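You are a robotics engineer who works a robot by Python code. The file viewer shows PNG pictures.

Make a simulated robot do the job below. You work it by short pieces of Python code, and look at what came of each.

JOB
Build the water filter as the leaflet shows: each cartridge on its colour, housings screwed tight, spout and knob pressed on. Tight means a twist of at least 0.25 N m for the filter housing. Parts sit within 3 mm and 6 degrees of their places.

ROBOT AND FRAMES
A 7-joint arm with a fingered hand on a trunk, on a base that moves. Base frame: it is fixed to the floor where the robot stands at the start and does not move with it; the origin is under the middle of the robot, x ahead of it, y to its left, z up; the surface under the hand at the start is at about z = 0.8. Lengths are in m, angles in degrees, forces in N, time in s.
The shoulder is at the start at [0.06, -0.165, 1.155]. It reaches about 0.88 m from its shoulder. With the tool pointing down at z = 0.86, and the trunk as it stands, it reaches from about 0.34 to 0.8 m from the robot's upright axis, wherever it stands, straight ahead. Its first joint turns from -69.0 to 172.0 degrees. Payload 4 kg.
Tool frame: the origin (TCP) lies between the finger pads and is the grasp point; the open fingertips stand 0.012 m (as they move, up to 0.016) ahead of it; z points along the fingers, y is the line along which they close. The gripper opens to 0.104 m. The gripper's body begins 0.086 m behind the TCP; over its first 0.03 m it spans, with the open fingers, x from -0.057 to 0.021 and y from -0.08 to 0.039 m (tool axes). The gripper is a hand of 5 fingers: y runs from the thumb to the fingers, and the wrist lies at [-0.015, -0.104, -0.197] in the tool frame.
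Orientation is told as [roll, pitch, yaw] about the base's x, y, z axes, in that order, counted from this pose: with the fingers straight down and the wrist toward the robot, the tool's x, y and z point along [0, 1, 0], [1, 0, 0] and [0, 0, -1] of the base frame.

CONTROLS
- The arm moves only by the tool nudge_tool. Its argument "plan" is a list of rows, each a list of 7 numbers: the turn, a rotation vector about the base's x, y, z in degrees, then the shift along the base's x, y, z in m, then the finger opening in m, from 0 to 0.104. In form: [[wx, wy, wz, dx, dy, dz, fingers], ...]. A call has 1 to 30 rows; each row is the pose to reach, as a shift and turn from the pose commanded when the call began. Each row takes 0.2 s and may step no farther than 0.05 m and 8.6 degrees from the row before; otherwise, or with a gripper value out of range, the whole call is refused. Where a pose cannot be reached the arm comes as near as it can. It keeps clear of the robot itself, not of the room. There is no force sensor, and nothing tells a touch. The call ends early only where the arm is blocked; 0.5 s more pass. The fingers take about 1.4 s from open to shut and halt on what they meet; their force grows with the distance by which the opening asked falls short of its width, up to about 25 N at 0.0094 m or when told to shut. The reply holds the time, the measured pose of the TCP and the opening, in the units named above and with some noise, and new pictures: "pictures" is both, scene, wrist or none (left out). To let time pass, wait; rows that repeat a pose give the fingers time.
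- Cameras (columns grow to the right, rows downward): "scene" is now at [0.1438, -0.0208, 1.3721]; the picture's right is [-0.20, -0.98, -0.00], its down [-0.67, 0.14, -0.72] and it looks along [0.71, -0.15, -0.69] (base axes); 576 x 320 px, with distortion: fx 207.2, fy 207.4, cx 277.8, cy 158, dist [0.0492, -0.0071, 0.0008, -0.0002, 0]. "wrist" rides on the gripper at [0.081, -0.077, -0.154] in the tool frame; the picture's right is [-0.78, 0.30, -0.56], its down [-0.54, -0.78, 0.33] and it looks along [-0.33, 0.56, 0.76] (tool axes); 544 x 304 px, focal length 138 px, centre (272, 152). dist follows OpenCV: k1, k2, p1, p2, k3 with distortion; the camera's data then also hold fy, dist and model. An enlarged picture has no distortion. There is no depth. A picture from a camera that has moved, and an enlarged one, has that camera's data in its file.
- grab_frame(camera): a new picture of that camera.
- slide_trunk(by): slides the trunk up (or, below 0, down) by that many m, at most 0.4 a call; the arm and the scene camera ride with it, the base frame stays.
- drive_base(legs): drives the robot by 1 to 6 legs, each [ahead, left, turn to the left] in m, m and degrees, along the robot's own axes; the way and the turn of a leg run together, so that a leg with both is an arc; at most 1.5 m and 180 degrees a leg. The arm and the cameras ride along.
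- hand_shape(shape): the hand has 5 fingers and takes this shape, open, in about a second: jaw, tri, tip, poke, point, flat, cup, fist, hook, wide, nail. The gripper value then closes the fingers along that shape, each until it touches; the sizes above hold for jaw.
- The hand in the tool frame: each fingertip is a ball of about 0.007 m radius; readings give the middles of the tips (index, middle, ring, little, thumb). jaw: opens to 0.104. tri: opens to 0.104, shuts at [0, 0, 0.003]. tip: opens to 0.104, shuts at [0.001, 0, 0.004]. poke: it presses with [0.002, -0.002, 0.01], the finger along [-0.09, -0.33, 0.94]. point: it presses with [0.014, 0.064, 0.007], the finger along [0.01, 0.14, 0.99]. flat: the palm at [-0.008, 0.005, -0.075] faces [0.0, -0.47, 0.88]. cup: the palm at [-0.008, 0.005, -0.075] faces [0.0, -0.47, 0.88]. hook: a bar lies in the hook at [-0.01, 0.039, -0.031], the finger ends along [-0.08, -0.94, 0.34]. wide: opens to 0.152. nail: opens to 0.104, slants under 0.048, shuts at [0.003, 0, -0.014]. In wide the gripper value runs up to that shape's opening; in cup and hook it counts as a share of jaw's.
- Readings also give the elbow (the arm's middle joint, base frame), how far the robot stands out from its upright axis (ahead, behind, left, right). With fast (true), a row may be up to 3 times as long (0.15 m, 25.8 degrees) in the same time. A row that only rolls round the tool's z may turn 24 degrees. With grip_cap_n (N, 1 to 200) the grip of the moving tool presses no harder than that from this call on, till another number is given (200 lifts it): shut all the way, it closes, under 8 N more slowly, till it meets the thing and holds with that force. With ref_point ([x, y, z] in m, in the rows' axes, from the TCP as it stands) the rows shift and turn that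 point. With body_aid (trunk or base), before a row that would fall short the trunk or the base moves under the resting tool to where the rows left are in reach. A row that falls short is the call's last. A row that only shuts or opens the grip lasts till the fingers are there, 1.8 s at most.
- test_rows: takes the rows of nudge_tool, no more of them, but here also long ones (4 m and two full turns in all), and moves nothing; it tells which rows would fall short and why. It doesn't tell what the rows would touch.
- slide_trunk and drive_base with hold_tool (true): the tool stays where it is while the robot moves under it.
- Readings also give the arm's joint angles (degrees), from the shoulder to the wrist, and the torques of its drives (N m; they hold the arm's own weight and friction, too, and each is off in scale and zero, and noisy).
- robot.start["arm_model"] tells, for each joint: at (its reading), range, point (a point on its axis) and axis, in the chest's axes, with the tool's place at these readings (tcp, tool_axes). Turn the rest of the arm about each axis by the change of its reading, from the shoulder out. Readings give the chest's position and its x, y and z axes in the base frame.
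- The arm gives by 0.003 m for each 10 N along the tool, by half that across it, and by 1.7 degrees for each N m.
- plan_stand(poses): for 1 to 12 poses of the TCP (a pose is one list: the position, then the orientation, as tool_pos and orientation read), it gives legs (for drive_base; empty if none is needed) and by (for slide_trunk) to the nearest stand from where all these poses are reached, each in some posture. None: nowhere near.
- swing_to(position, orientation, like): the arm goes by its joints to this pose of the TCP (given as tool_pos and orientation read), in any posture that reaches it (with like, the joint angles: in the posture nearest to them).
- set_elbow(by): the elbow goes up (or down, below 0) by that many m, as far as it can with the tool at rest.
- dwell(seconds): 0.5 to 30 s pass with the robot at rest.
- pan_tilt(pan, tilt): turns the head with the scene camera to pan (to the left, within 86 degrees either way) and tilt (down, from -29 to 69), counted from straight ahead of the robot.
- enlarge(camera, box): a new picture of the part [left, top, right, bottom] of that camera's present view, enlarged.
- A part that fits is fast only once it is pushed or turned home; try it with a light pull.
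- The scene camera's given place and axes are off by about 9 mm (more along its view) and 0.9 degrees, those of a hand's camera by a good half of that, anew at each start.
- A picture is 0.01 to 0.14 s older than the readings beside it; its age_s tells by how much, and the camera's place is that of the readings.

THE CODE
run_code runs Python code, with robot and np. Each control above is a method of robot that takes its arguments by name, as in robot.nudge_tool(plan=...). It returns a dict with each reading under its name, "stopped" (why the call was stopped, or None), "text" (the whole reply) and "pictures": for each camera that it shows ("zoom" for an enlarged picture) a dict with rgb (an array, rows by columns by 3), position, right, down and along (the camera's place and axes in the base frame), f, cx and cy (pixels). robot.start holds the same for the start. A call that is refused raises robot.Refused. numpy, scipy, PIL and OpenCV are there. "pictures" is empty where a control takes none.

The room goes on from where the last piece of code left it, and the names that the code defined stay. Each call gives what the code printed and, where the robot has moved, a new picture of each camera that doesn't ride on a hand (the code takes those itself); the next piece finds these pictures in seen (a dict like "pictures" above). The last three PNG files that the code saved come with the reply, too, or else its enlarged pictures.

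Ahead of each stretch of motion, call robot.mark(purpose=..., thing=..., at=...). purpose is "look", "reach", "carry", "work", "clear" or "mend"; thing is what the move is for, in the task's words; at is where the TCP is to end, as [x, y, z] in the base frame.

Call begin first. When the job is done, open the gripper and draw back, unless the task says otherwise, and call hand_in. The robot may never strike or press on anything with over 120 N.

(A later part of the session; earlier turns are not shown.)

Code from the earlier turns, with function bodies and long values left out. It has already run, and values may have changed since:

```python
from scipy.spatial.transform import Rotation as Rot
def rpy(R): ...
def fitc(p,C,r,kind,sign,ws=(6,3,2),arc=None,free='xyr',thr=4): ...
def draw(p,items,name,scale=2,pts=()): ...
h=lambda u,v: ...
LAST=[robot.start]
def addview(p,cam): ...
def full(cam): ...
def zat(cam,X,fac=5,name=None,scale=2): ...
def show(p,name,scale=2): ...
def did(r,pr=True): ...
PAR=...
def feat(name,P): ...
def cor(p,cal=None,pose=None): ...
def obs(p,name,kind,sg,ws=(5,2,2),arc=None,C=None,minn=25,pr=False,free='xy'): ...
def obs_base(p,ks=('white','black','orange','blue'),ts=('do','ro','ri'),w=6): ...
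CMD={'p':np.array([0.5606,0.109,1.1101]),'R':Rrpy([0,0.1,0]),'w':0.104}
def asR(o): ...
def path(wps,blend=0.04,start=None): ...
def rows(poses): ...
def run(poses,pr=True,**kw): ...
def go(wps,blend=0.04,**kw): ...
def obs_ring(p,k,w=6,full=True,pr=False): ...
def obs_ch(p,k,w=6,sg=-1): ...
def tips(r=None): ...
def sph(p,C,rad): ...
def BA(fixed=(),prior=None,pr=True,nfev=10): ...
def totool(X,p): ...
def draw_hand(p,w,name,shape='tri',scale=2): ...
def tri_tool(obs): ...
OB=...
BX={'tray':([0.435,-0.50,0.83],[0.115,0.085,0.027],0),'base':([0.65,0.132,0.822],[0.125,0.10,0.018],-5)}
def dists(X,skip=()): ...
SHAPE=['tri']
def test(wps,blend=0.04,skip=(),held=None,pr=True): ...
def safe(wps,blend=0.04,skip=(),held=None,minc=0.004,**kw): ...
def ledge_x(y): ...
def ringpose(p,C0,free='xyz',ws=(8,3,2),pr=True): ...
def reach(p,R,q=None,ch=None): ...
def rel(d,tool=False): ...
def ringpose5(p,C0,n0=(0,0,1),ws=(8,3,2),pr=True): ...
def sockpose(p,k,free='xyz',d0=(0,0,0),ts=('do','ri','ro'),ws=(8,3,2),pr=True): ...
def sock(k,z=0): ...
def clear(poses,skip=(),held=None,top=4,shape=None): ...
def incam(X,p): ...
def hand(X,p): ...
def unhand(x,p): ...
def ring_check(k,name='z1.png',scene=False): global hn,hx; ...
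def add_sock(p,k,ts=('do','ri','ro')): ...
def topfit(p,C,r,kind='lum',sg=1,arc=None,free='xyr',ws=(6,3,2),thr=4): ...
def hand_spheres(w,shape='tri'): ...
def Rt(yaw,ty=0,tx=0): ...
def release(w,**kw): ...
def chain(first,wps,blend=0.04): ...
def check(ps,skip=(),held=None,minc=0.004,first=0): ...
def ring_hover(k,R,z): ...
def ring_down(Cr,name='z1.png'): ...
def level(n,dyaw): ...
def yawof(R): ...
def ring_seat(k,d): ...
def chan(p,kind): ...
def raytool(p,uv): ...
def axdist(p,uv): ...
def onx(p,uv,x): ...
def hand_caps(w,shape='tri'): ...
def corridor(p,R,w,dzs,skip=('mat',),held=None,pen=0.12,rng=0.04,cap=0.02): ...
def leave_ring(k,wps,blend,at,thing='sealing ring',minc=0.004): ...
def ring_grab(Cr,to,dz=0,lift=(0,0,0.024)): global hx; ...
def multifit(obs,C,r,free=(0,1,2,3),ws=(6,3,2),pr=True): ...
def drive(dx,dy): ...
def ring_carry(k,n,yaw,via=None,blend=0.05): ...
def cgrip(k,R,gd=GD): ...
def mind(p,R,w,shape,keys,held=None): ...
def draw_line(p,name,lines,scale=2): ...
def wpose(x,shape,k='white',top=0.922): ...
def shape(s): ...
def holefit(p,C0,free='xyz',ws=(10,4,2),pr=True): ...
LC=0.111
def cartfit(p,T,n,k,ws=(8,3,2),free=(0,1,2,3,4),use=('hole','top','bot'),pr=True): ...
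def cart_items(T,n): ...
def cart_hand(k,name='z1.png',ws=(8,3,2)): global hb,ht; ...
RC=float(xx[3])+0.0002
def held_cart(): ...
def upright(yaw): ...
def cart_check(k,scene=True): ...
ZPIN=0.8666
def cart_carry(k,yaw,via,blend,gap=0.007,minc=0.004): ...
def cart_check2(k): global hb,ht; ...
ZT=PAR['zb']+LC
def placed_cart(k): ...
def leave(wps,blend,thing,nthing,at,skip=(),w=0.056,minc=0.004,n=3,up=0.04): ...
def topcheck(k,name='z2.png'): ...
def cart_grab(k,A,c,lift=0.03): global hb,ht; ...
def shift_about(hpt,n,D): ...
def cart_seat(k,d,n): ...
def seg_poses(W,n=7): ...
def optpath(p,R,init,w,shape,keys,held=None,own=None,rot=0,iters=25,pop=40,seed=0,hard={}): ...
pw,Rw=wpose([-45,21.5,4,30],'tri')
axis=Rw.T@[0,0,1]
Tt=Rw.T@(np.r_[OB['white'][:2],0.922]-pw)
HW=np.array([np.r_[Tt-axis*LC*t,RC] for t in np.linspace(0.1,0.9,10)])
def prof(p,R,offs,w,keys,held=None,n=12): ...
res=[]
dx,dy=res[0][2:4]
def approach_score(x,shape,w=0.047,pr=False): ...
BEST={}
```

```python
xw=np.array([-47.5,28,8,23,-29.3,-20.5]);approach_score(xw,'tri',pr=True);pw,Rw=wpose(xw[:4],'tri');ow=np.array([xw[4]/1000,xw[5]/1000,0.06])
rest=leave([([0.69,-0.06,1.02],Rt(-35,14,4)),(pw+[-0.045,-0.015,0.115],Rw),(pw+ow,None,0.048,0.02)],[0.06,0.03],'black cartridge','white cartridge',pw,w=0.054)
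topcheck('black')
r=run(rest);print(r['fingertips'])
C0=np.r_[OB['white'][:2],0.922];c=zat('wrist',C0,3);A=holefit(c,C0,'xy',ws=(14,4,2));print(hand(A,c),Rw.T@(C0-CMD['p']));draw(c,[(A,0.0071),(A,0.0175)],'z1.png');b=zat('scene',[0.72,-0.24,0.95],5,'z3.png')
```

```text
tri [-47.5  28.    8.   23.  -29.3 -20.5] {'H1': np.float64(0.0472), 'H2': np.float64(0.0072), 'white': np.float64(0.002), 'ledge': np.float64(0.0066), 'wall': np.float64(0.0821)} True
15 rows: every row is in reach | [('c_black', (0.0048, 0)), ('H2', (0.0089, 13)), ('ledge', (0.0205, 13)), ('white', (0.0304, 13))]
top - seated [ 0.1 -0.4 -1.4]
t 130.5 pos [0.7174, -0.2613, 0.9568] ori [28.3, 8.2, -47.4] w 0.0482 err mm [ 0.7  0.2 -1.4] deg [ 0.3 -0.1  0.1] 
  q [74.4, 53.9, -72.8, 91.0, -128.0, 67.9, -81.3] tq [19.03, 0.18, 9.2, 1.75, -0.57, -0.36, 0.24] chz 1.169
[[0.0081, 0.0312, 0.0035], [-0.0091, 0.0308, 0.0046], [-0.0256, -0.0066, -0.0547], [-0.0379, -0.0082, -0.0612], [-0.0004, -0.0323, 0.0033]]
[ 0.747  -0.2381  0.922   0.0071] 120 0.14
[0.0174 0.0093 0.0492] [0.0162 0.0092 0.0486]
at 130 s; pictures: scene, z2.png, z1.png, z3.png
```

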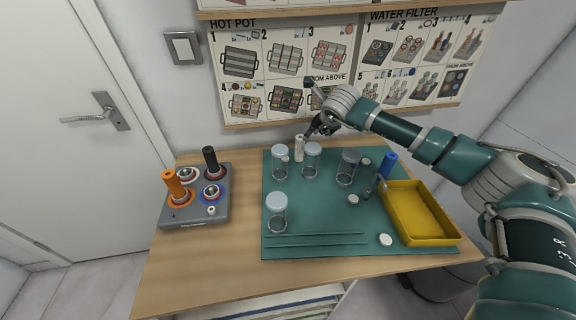

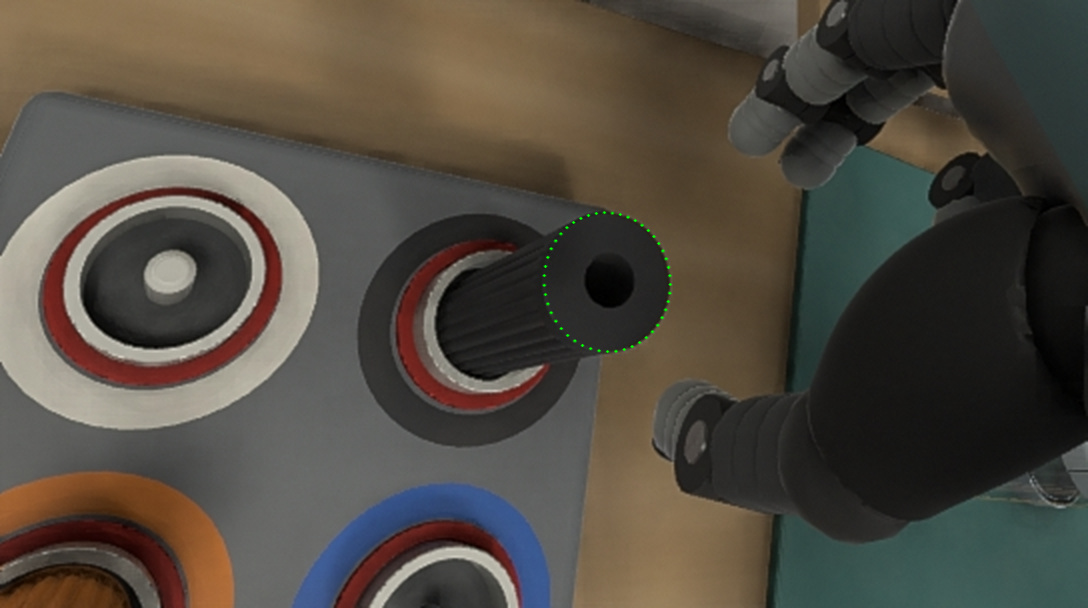

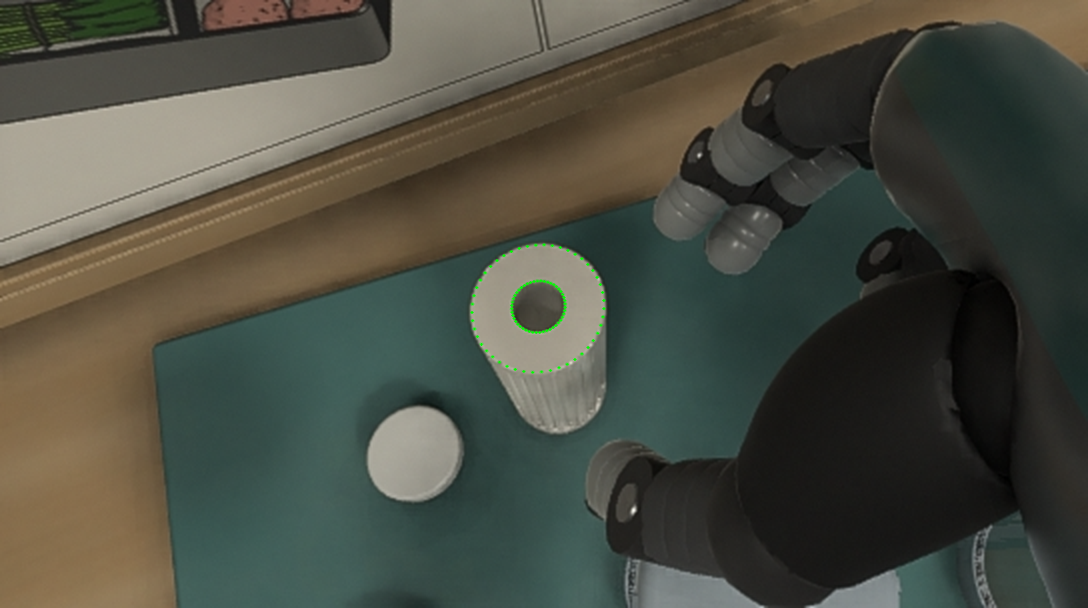

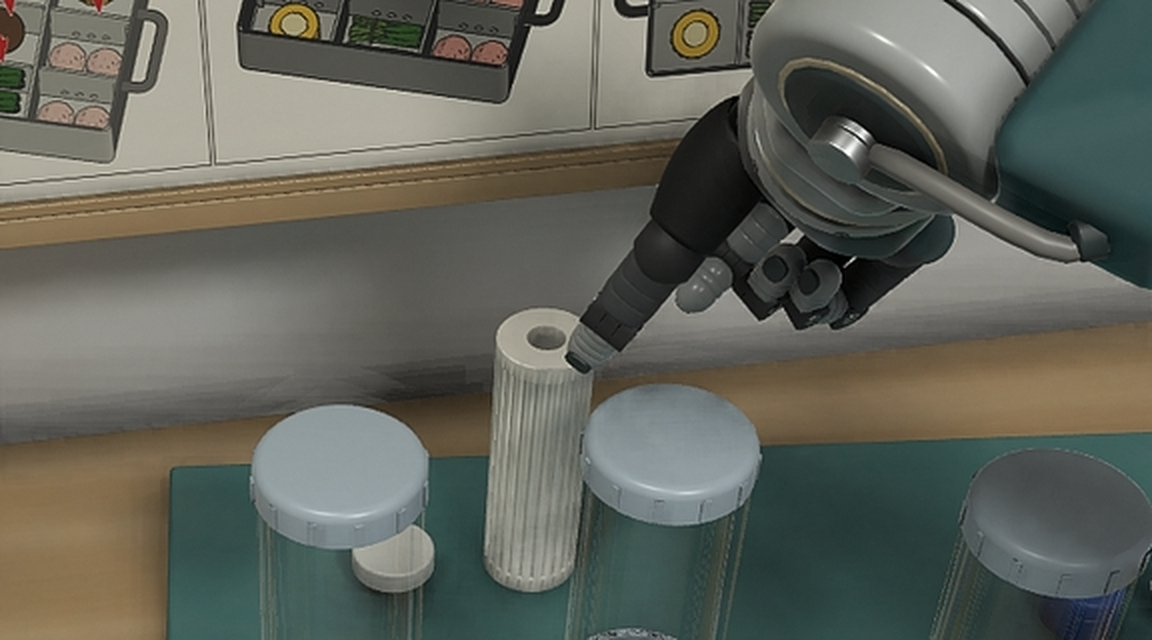

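```python
wA=c;Tt=Rw.T@(C0-pw);corr=Rw@(hand(A,c)-Rw.T@(C0-CMD['p']));print(corr)
r=go([(pw+ow*0.5+corr*0.8,None,None,0.012),(pw+corr*0.8,None,None,0.008)],0.005)
c=zat('wrist',C0,3);A=holefit(c,C0,'xy',ws=(14,4,2));print(hand(A,c),Tt);draw(c,[(A,0.0071),(A,0.0175)],'z1.png');b=zat('scene',[0.72,-0.24,0.93],5,'z3.png')
```

```text
[ 0.0011  0.0009 -0.    ]
t 132.4 pos [0.7481, -0.2397, 0.8976] ori [28.3, 8.2, -47.4] w 0.0488 err mm [ 1.3  0.6 -0.6] deg [ 0.3 -0.1  0.1] 
  q [70.4, 46.9, -74.9, 82.1, -132.6, 62.0, -79.8] tq [20.17, 1.71, 9.46, 2.02, -0.59, -0.44, 0.29] chz 1.169
[ 0.7477 -0.2382  0.922   0.0071] 120 0.11
[ 0.0126 -0.0031 -0.0184] [ 0.0125 -0.0037 -0.02  ]
at 132 s; pictures: scene, z1.png, z3.png
```

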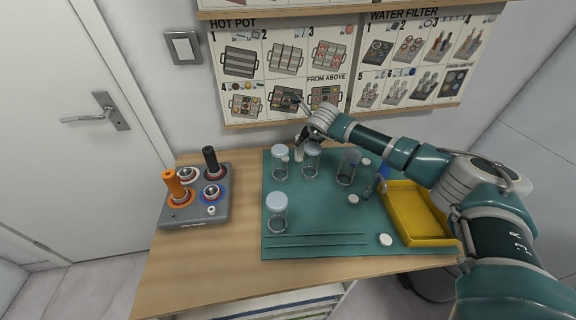

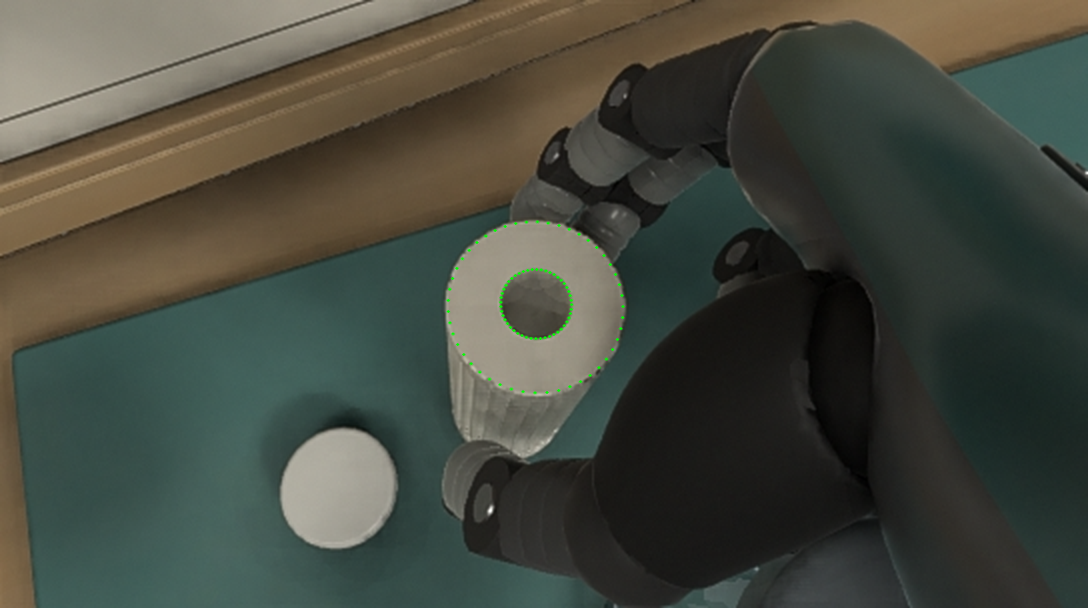

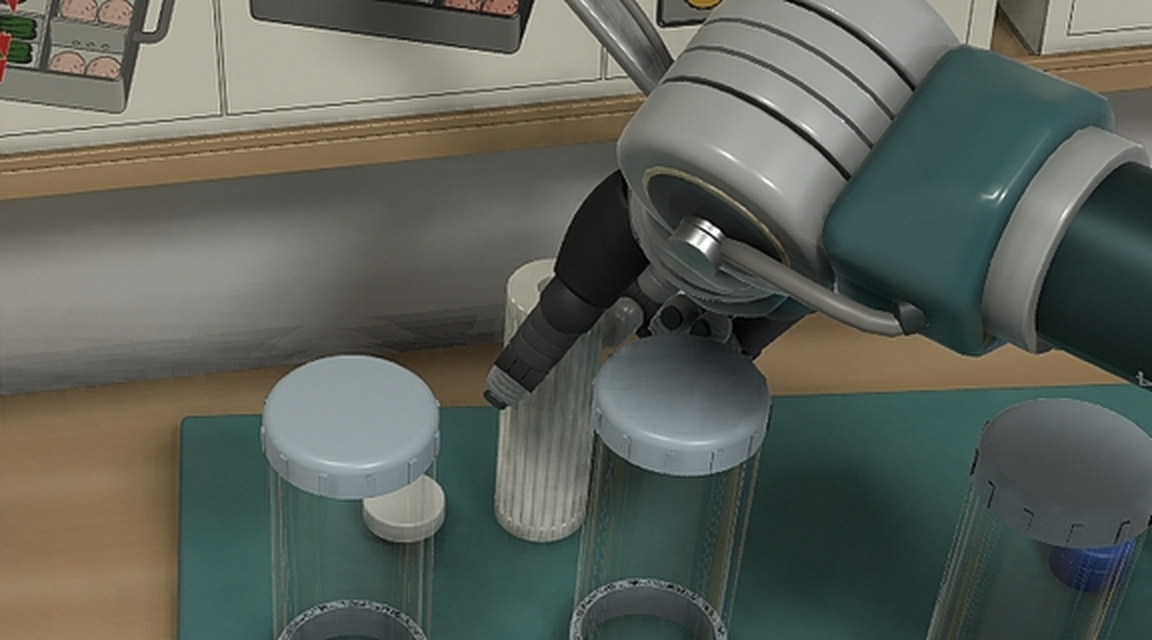

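```python
r=run([(CMD['p'],CMD['R'],0.0)],grip_cap_n=15);print(r['fingertips'])
ht=hand(A,c);hb=ht-Rw.T@[0,0,LC];OB.pop('white')
c,T,n=cart_hand('white')
robot.mark(purpose='carry',thing='white cartridge',at=list(map(float,sock('white',0.93))))
ps=path([(pw+[-0.012,-0.009,0.028],None,None,0.01),(pw+[-0.022,-0.012,0.06],None,None,0.015)],0.01)
r=run(check(ps,held=held_cart()));print(r['fingertips'])
c,T,n=cart_hand('white','z2.png');b=zat('scene',[0.72,-0.24,0.93],5,'z3.png')
```

```text
t 134.1 pos [0.748, -0.2398, 0.898] ori [28.3, 8.2, -47.4] w 0.0305 err mm [ 1.2  0.5 -0.2] deg [ 0.3 -0.1  0.1] 
  q [70.4, 46.9, -74.9, 82.1, -132.7, 62.0, -79.7] tq [20.84, 0.85, 9.38, 1.52, -0.43, -0.47, 0.16] chz 1.169
[[0.0079, 0.0203, 0.0041], [-0.0087, 0.0216, 0.0036], [-0.0251, -0.0069, -0.0616], [-0.0364, -0.0081, -0.0668], [0.0004, -0.0231, 0.0033]]
cart top [ 0.7461 -0.2391  0.9241] tilt [ 0.6 -1.6] [120, 50, 19] med 0.15
in hand [ 0.0121 -0.0038 -0.0206] [-0.0391  0.0088  0.0771]
6 rows: every row is in reach | [('mat', (0.0064, 0)), ('H2', (0.0077, 0)), ('ledge', (0.0084, 2)), ('capA', (0.0223, 0))]
t 135.7 pos [0.7247, -0.2525, 0.9584] ori [28.3, 8.2, -47.4] w 0.0302 err mm [0.7 0.5 0.2] deg [ 0.3 -0.1  0.1] 
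  q [74.6, 52.1, -72.6, 89.6, -128.4, 68.5, -81.2] tq [20.33, 0.07, 9.84, 1.34, -0.41, -0.49, 0.14] chz 1.169
[[0.0079, 0.0203, 0.0041], [-0.0087, 0.0216, 0.0036], [-0.0251, -0.0051, -0.065], [-0.0364, -0.0055, -0.0708], [0.0004, -0.0231, 0.0033]]
cart top [ 0.723  -0.2531  0.9822] tilt [ 0.32 -2.45] [120, 50, 23] med 0.15
in hand [ 0.0117 -0.0033 -0.0203] [-0.0383  0.0086  0.0781]
at 136 s; pictures: scene, z1.png, z2.png, z3.png
```

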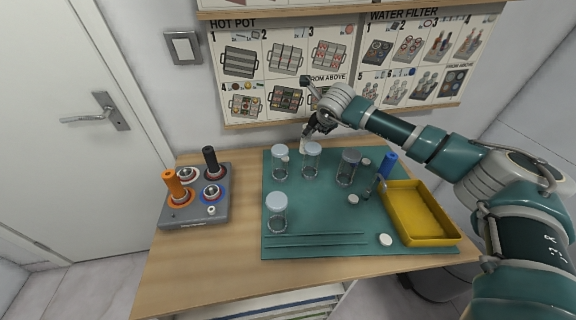

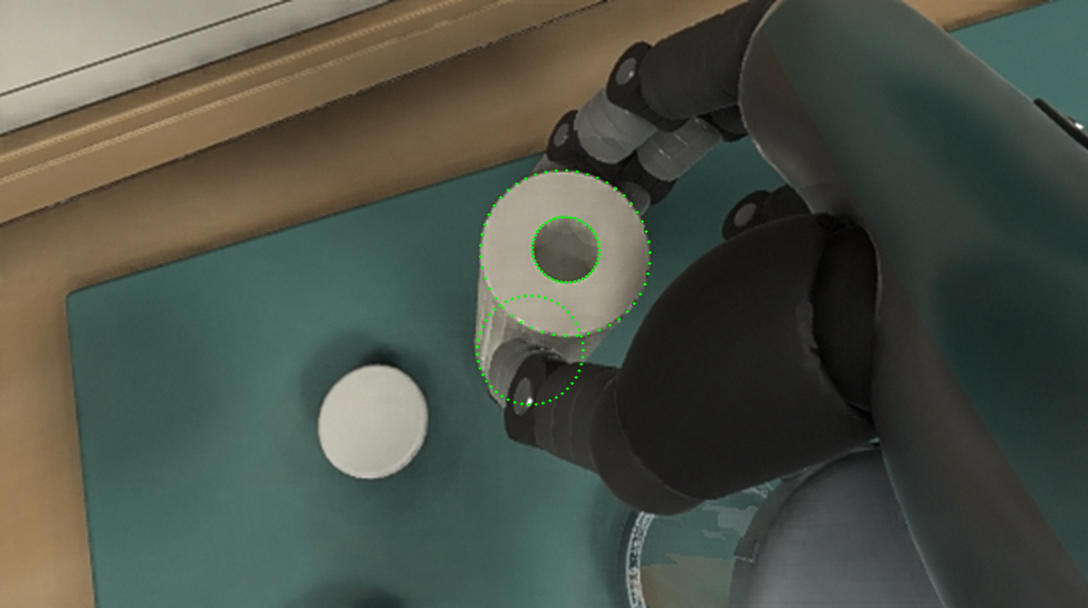

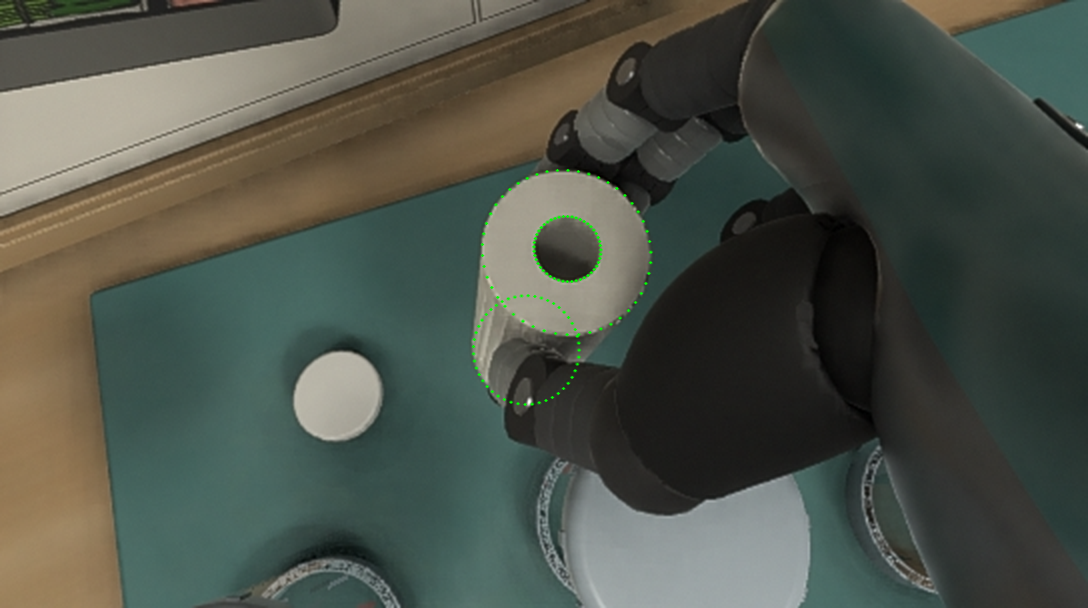

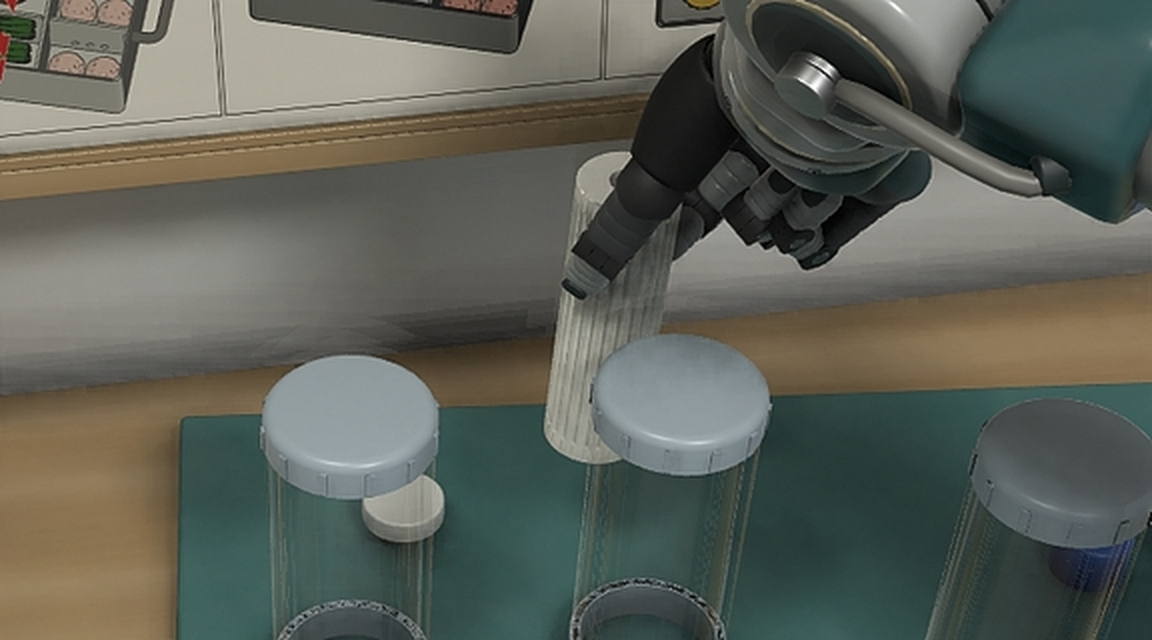

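```python
CH=np.array(LAST[0]['chest position']);opts=[]
for yaw in (-65,-60,-55,-50,-45,0,10):
    R=upright(yaw);p=sock('white',PAR['zb'])-R@hb;q=reach(p,R);cc=clear([(p,R,0.05)],top=1)[0];print(yaw,cc,q)
cart_carry('white',-55,lambda p,R:[(pw+[-0.026,0.0,0.125],None,None,0.03),(pw+[-0.035,0.05,0.172],None),(np.r_[p[0]-0.005,p[1]-0.02,pw[2]+0.172],R)],[0.02,0.03,0.03,0.02])
d,n=cart_check('white')
```

```text
-65 ('c_black', (0.0182, 0)) [  74.9209  -18.1231  -72.316    42.6491 -155.402    91.8144  -48.9018]
-60 ('c_black', (0.0182, 0)) [  74.3305  -15.2308  -72.6969   47.335  -154.6933   90.2881  -52.0948]
-55 ('c_black', (0.0189, 0)) [  73.8936  -12.6238  -72.9716   51.2111 -153.8192   88.3331  -55.5147]
-50 ('c_black', (0.0136, 0)) [  73.5679  -10.2667  -73.1348   54.3815 -152.7787   86.0394  -59.1786]
-45 ('c_black', (0.0079, 0)) [  73.3206   -8.1036  -73.2089   56.9855 -151.5481   83.4896  -63.0767]
0 ('c_black', (0.0045, 0)) [  73.8716    2.0993  -71.6174   58.0619 -125.9603   58.4695 -114.2066]
10 ('c_black', (0.0096, 0)) [  74.6177    1.4806  -70.7478   52.8388 -115.8633   55.7415 -131.0941]
16 rows: every row is in reach | [('boss_white', (0.0144, 15)), ('H2', (0.0158, 1)), ('ledge', (0.0202, 0)), ('c_black', (0.0306, 10))]
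t 139.4 pos [0.7249, 0.1752, 0.9603] ori [27.2, 6.4, -55.0] w 0.0301 err mm [-0.4  2.  -0.7] deg [ 0.4 -0.1  0.1] 
  q [86.4, -10.7, -90.0, 53.2, -132.7, 84.9, -48.0] tq [22.36, -2.19, 6.92, 0.71, -0.78, 0.0, 0.28] chz 1.1724
cart top [0.7258 0.1764 0.9857] tilt [-0.44 -0.74] [120, 50, 26] med 0.17
in hand [ 0.0116 -0.0031 -0.0203] [-0.0373  0.0085  0.0786]
socket white shift mm [0.8 2.4 0.4] {'do': 118, 'ri': 45, 'ro': 72} med 0.12
bottom - pin top mm [0.5 1.9 7.7]
socket white shift mm [-0.  -0.1  0. ] {'do': 119, 'ri': 138, 'ro': 104} med 0.18
scene [-1.   0.8]
at 139 s; pictures: scene, z1.png, z2.png
```

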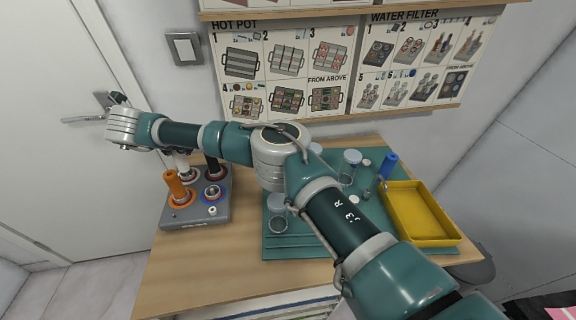

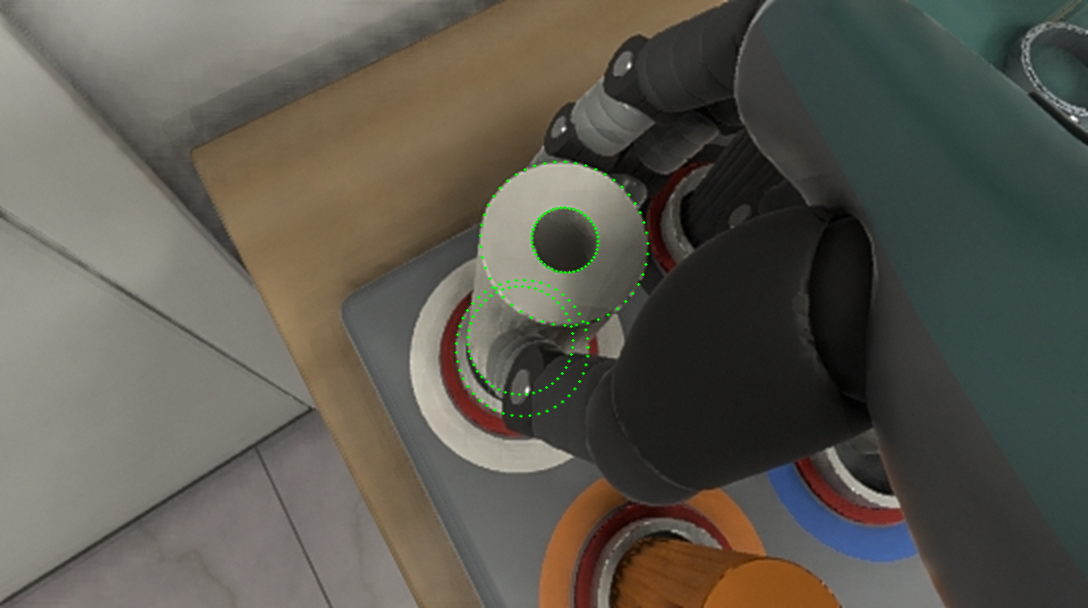

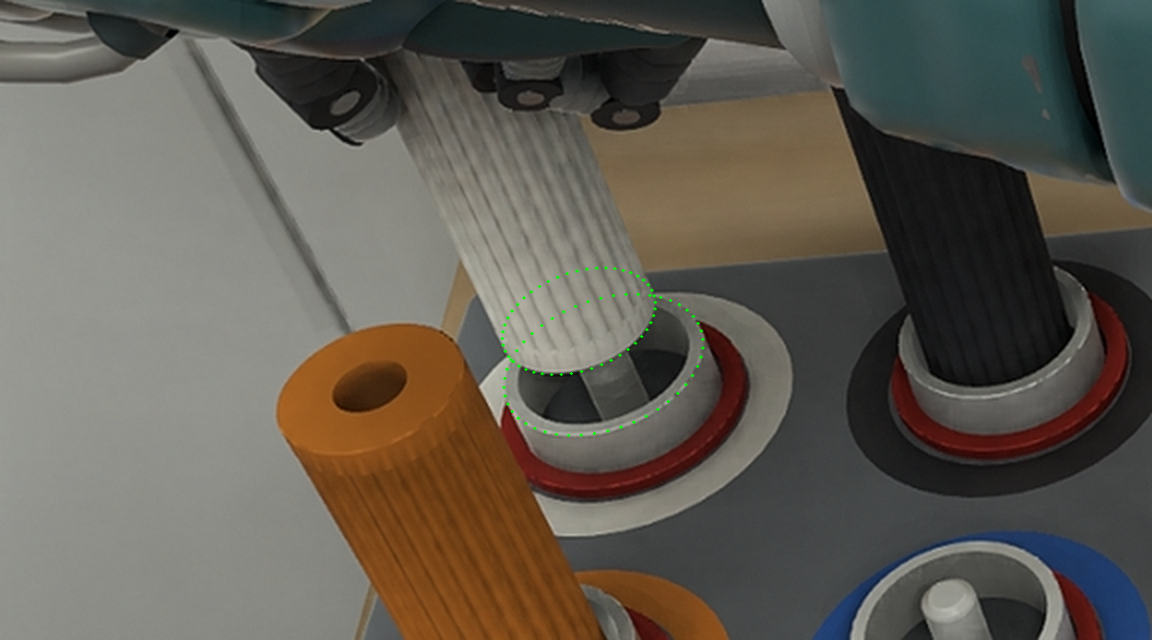

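```python
def fuse(dw,cw,ds,cs,X,sz=0.001):
    """offsets seen by the wrist (dw) and scene (ds) cameras, both about point X"""
    A=np.zeros((3,3));bb=np.zeros(3)
    for dd,p,s_al in ((dw,cw,sz),(ds,cs,0.02)):
        u=X-cor(p)['position'];u/=np.linalg.norm(u);W=(np.eye(3)-np.outer(u,u))/0.0002**2+np.outer(u,u)/s_al**2;A+=W;bb+=W@dd
    return np.linalg.solve(A,bb)
def cart_check(k,scene=True):
    c,T,n=cart_hand(k,ws=(4,2));S=sockpose(c,k,pr=False);B=T-n*LC;d=B-np.r_[S[:2],S[2]-PAR['hr']-PAR['zb']+ZPIN]
    draw(c,cart_items(T,n)+[(S,0.0237)],'z1.png')
    b=zat('scene',B,7);Sb=sockpose(b,k,'xy',pr=False);kind,sg={'orange':('orange',1),'blue':('blue',1),'white':('lum',1),'black':('dark',1)}[k]
    x=multifit([(b,kind,sg,(-85,85),0.0006,0)],B+Sb-S,RC,free=(0,1),ws=(4,2),pr=False);ds=np.r_[x[:2]-Sb[:2],d[2]];draw(b,[(x[:3],RC),(Sb,0.0237)],'z2.png')
    f=fuse(d,c,ds,b,B);print('foot - pin top mm: wrist',(d*1e3).round(1),'scene',(ds*1e3).round(1),'fused',(f*1e3).round(1));return f,n
d,n=cart_check('white');d=cart_seat('white',d,n)
```

```text
cart top [0.7258 0.1764 0.9857] tilt [-0.34 -0.76] [120, 50, 26] med 0.18
in hand [ 0.0116 -0.0031 -0.0203] [-0.0375  0.0084  0.0786]
foot - pin top mm: wrist [0.3 2.  7.8] scene [-1.   0.8  7.8] fused [0.5 1.6 6.3]
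t 140.6 pos [0.7256, 0.1752, 0.9577] ori [26.5, 5.9, -55.2] w 0.0302 err mm [ 0.3  2.4 -0. ] deg [ 0.3 -0.1 -0. ] 
  q [86.3, -11.1, -90.3, 52.4, -132.7, 85.0, -48.5] tq [23.6, -2.5, 7.01, 0.84, -0.72, -0.06, 0.19] chz 1.1724
cart top [0.7276 0.1754 0.9817] tilt [-0.08  0.33] [120, 50, 23] med 0.18
in hand [ 0.0118 -0.0033 -0.0201] [-0.0377  0.0089  0.0785]
foot - pin top mm: wrist [ 0.4 -1.5  4.1] scene [-0.8 -2.5  4.1] fused [ 0.5 -1.8  2.9]
t 140.9 pos [0.7256, 0.1724, 0.958] ori [26.5, 5.9, -55.2] w 0.0302 err mm [ 0.6 -1.7  0.3] deg [-0.  -0.2 -0. ] 
  q [86.3, -11.0, -90.3, 52.6, -132.6, 85.1, -48.4] tq [23.19, -2.77, 7.35, 0.3, -0.77, 0.01, 0.22] chz 1.1724
cart top [0.7268 0.176  0.9823] tilt [-0.16  0.43] [120, 50, 24] med 0.15
in hand [ 0.0119 -0.0035 -0.0204] [-0.0375  0.0088  0.0782]
foot - pin top mm: wrist [-0.3 -1.1  4.6] scene [-1.7 -2.2  4.6] fused [-0.1 -1.5  3.2]
t 141.3 pos [0.7256, 0.1748, 0.9586] ori [26.4, 6.7, -55.1] w 0.0302 err mm [ 0.3 -0.1  1.1] deg [0.1 0.2 0.1] 
  q [86.3, -11.2, -90.0, 52.1, -132.2, 84.8, -48.7] tq [22.5, -2.54, 6.83, 0.32, -0.7, -0.06, 0.2] chz 1.1724
cart top [0.7267 0.177  0.9824] tilt [ 0.55 -0.28] [120, 50, 27] med 0.13
in hand [ 0.0118 -0.0032 -0.02  ] [-0.0379  0.0088  0.0785]
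foot - pin top mm: wrist [-0.7  1.2  4.6] scene [-1.3  0.3  4.6] fused [-0.5  0.8  3.8]
t 142.4 pos [0.7265, 0.1747, 0.9416] ori [27.0, 6.2, -55.2] w 0.0302 err mm [ 1.6  0.  -0.1] deg [ 0.4 -0.1 -0.1] 
  q [84.9, -11.0, -91.3, 52.5, -133.5, 83.7, -47.2] tq [22.91, -1.97, 6.79, 0.77, -0.83, -0.13, 0.28] chz 1.1724
top - seated top mm [-0.3 -0.  15.1] slip in hand [ 0.2 -0.2 -0.4]
t 143.5 pos [0.7265, 0.1743, 0.927] ori [27.3, 6.1, -55.1] w 0.0305 err mm [ 1.4 -0.4  3.6] deg [ 0.4 -0.4 -0. ] 
  q [83.5, -11.3, -92.3, 51.7, -134.3, 82.2, -46.5] tq [18.02, -3.73, 5.44, 0.03, 0.04, 0.04, 0.06] chz 1.1732
top - seated top mm [-0.1  0.1  0.6] slip in hand [ 0.8  0.  -0.5]
at 144 s; pictures: scene, z2.png, z1.png
```

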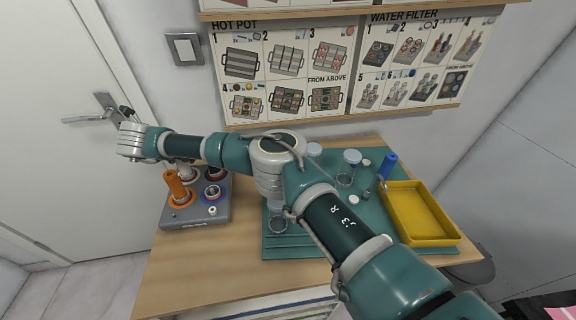

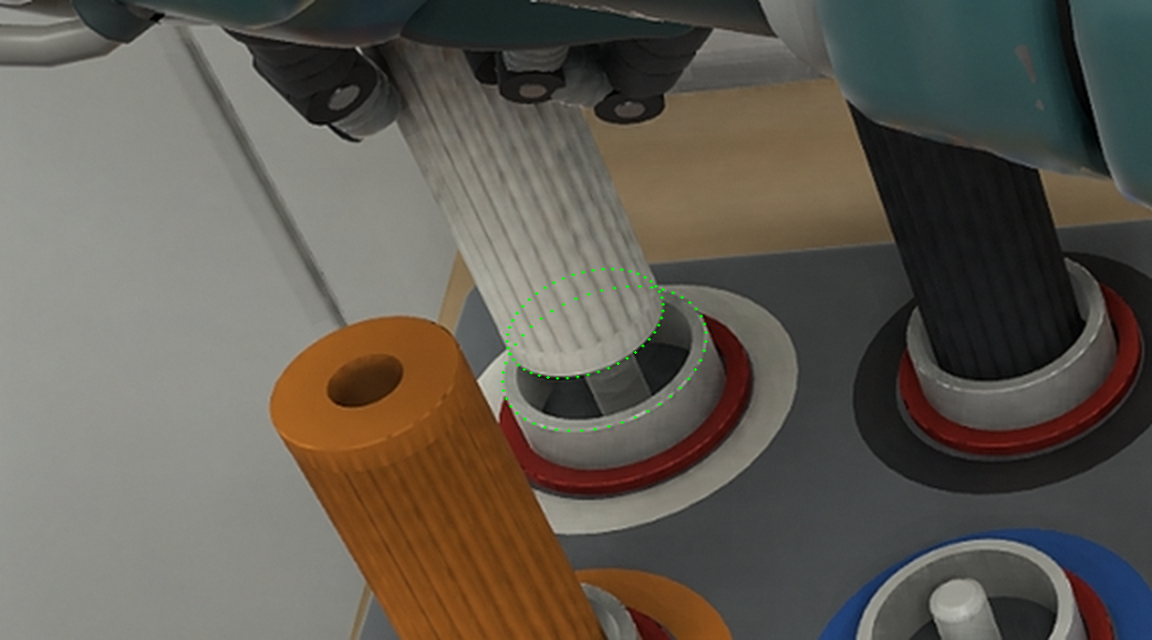

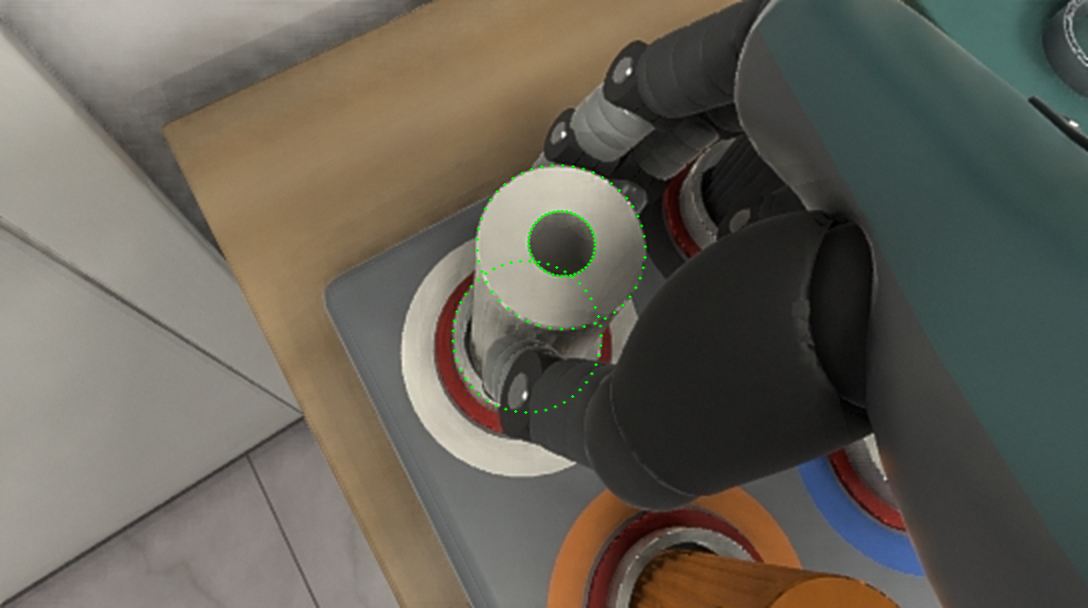

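```python
placed_cart('white');Rb=Rt(-22);pb=cgrip('blue',Rb)
rest=leave([([0.65,-0.05,1.03],Rt(-38,12,3)),(pb+[0.01,0.03,0.11],Rb),(pb+[0,0,0.035],None,None,0.025)],[0.1,0.05],'white cartridge','blue cartridge',pb,w=0.056,up=0.05,minc=0.003)
topcheck('white')
r=run(rest);print(r['fingertips'])
C0=np.r_[OB['blue'][:2],0.922];c=zat('wrist',C0,4);A=holefit(c,C0,'xy',ws=(14,4,2));print(hand(A,c));draw(c,[(A,0.0071),(A,0.0175)],'z3.png')
```

```text
23 rows: every row is in reach | [('c_white', (0.0067, 1)), ('blue', (0.0162, 21)), ('c_black', (0.0216, 0)), ('c_orange', (0.0322, 0))]
top - seated [-0.1 -0.   0.2]
t 151.2 pos [0.5909, -0.4979, 0.9455] ori [0.6, 0.2, -22.3] w 0.0558 err mm [1.3 1.3 1.5] deg [ 0.6 -0.  -0.3] 
  q [84.6, 81.8, -88.5, 92.5, -114.0, 56.0, -139.1] tq [13.51, -1.0, 10.04, 0.48, -0.38, -0.5, 0.3] chz 1.1725
[[0.0095, 0.035, 0.0034], [-0.0096, 0.0351, 0.0045], [-0.025, -0.0067, -0.0565], [-0.036, -0.0085, -0.0617], [0.0001, -0.0363, 0.0027]]
[ 0.5905 -0.498   0.922   0.0071] 120 0.08
[0.0003 0.0018 0.024 ]
at 151 s; pictures: scene, z2.png, z3.png
```

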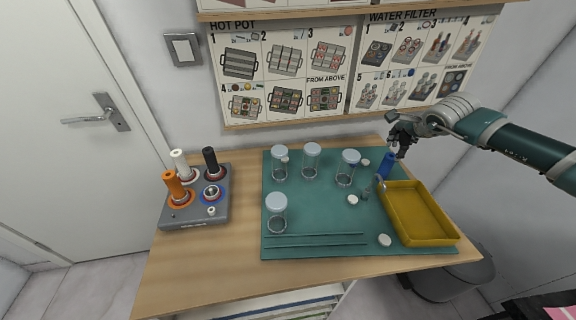

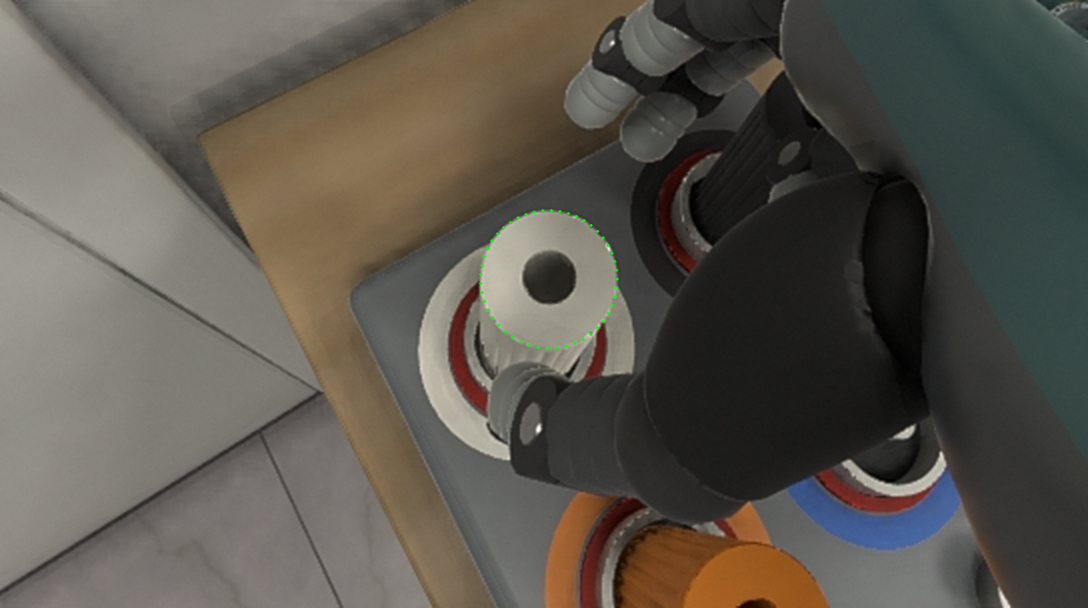

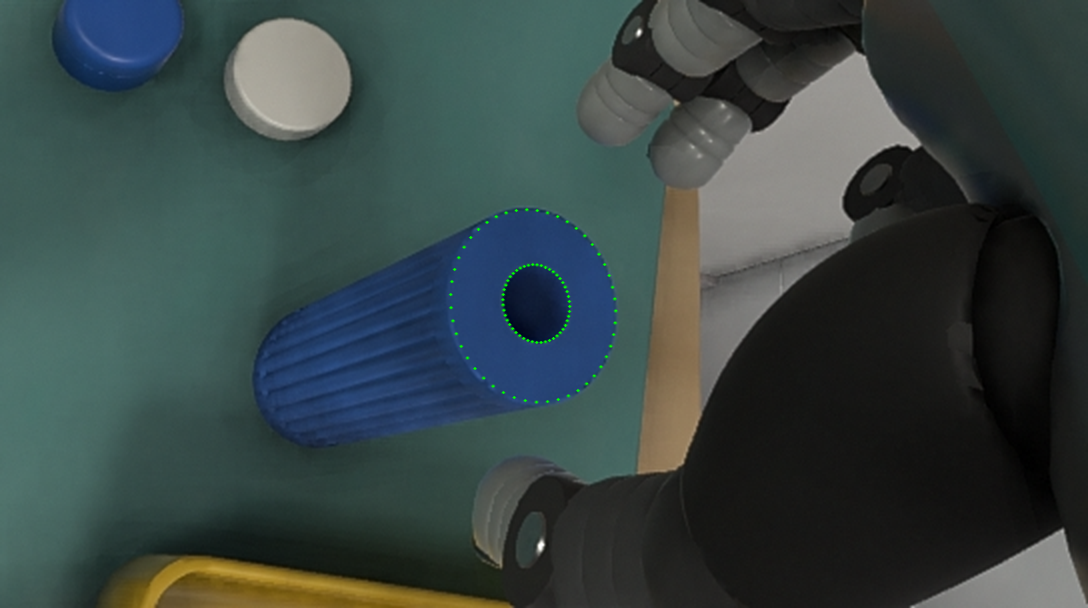

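```python
wsp=zat('wrist',[0.505,-0.40,0.90],1.8);ssp=zat('scene',[0.505,-0.40,0.89],7)
c,T,n=cart_grab('blue',A,c,0.04)
if abs(ht[2]+0.0125)<0.004 and n[2]>0.995:
    cart_carry('blue',-30,lambda p,R:[([0.595,-0.48,1.072],None),([0.60,-0.28,1.072],R),([0.605,-0.06,1.015],R)],[0.05,0.08,0.06,0.02])
    d,n=cart_check('blue')
show(wsp,'z3.png')
```

```text
t 153.7 pos [0.5919, -0.4985, 0.9057] ori [0.6, 0.2, -22.3] w 0.03 err mm [ 0.7  1.  -0.8] deg [ 0.6 -0.  -0.3] 
  q [80.5, 80.8, -90.2, 91.1, -116.4, 50.7, -136.4] tq [13.16, 0.73, 9.29, 0.09, -0.28, -0.58, 0.27] chz 1.1725
[[0.0082, 0.0198, 0.0038], [-0.0092, 0.0194, 0.004], [-0.025, -0.0067, -0.0565], [-0.036, -0.0085, -0.0617], [0.0002, -0.0254, 0.0037]]
t 154.8 pos [0.592, -0.4985, 0.9469] ori [0.6, 0.2, -22.3] w 0.0273 err mm [0.8 1.  0.4] deg [ 0.6 -0.  -0.3] 
  q [83.6, 81.6, -87.0, 92.2, -113.9, 56.5, -139.4] tq [13.82, -0.78, 9.67, 0.24, -0.33, -0.59, 0.28] chz 1.1725
cart top [ 0.5914 -0.4991  0.9618] tilt [0.65 0.79] [120, 50, 46] med 0.12
in hand [ 0.0006 -0.0006 -0.0141] [-0.0021 -0.0006  0.0969]
18 rows: every row is in reach | [('boss_blue', (0.0144, 17)), ('H1', (0.0242, 10)), ('H3', (0.0269, 5)), ('H2', (0.0287, 8))]
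t 158.9 pos [0.6251, 0.0881, 0.9719] ori [1.8, 0.0, -30.0] w 0.0273 err mm [-0.2  1.2  1.4] deg [ 0.4 -0.2  0. ] 
  q [92.5, 5.4, -93.0, 84.6, -123.0, 97.9, -72.0] tq [20.83, -2.35, 8.8, -0.62, -0.74, 0.05, 0.23] chz 1.1688
cart top [0.624  0.0888 0.9858] tilt [-0.17 -0.87] [118, 50, 46] med 0.13
in hand [ 0.0004 -0.0004 -0.014 ] [-0.0015 -0.0007  0.097 ]
foot - pin top mm: wrist [-0.5  1.9  8.2] scene [-0.3  1.7  8.2] fused [-0.4  1.8  8.2]
at 159 s; pictures: scene, z1.png, z2.png, z3.png
```

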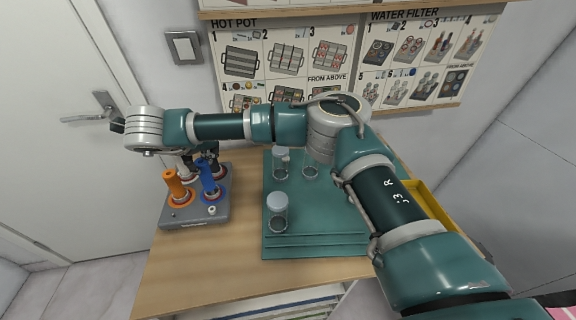

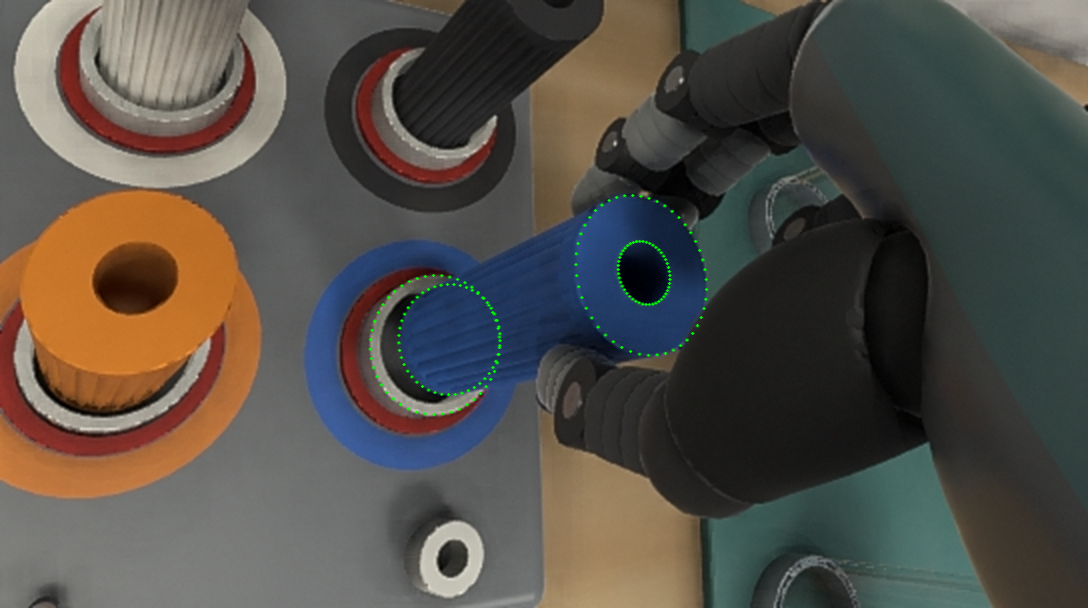

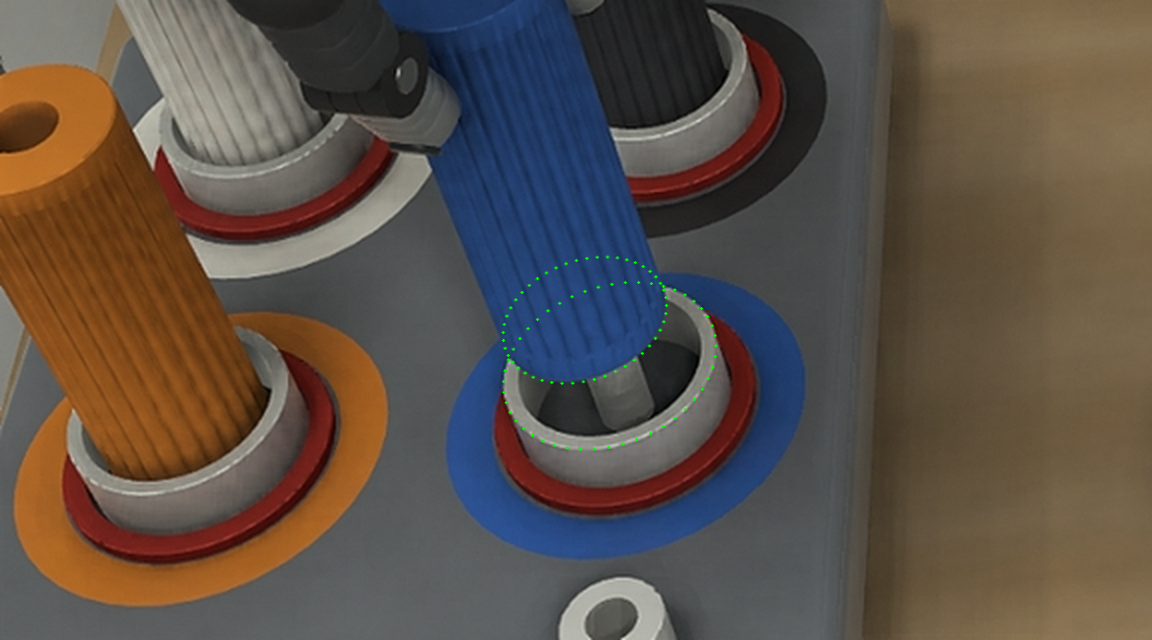

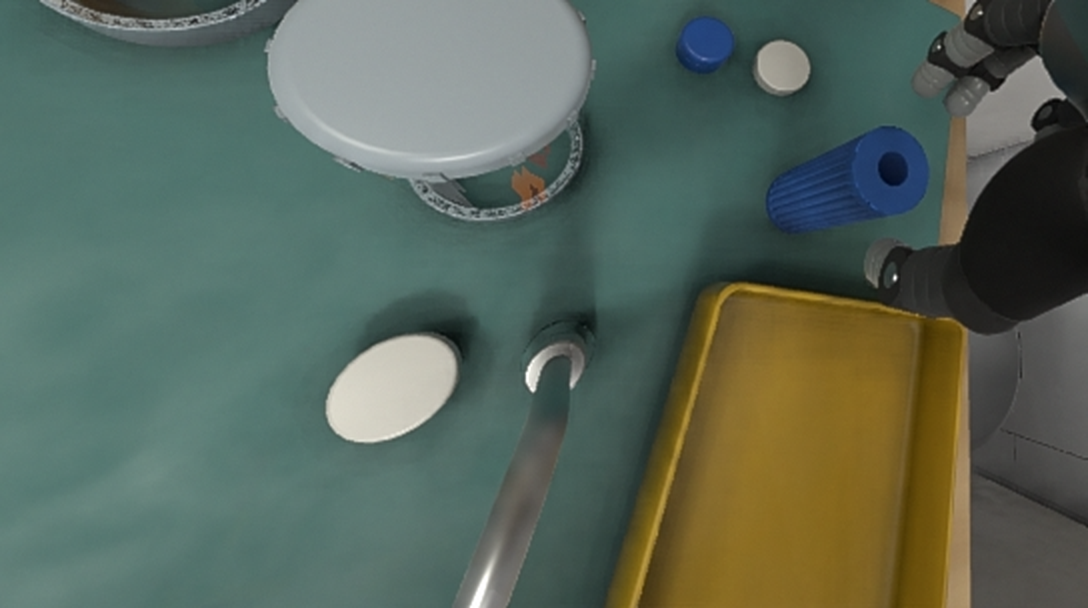

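```python
up=np.array([0,0,1.])
go([(rel([0.0003,-0.0015,-0.005]),None,None,0.003)]);d,n=cart_check('blue')
if np.hypot(d[0],d[1])<0.0013: d=cart_seat('blue',d,up)
```

```text
t 160.2 pos [0.6255, 0.0868, 0.9669] ori [1.9, 0.1, -29.9] w 0.0269 err mm [-0.1  1.4  1.4] deg [ 0.5 -0.2  0.1] 
  q [92.0, 5.6, -93.4, 84.6, -123.4, 97.4, -71.9] tq [21.65, -1.48, 9.13, -0.02, -0.66, 0.21, 0.26] chz 1.1687
cart top [0.6256 0.0871 0.9804] tilt [-0.47 -1.14] [118, 50, 46] med 0.14
in hand [ 0.0006 -0.0007 -0.0143] [-0.0005 -0.0007  0.0967]
foot - pin top mm: wrist [1.2 1.4 3.2] scene [1.2 0.9 3.2] fused [1.3 1.1 2.9]
at 160 s; pictures: scene, z1.png, z2.png
```

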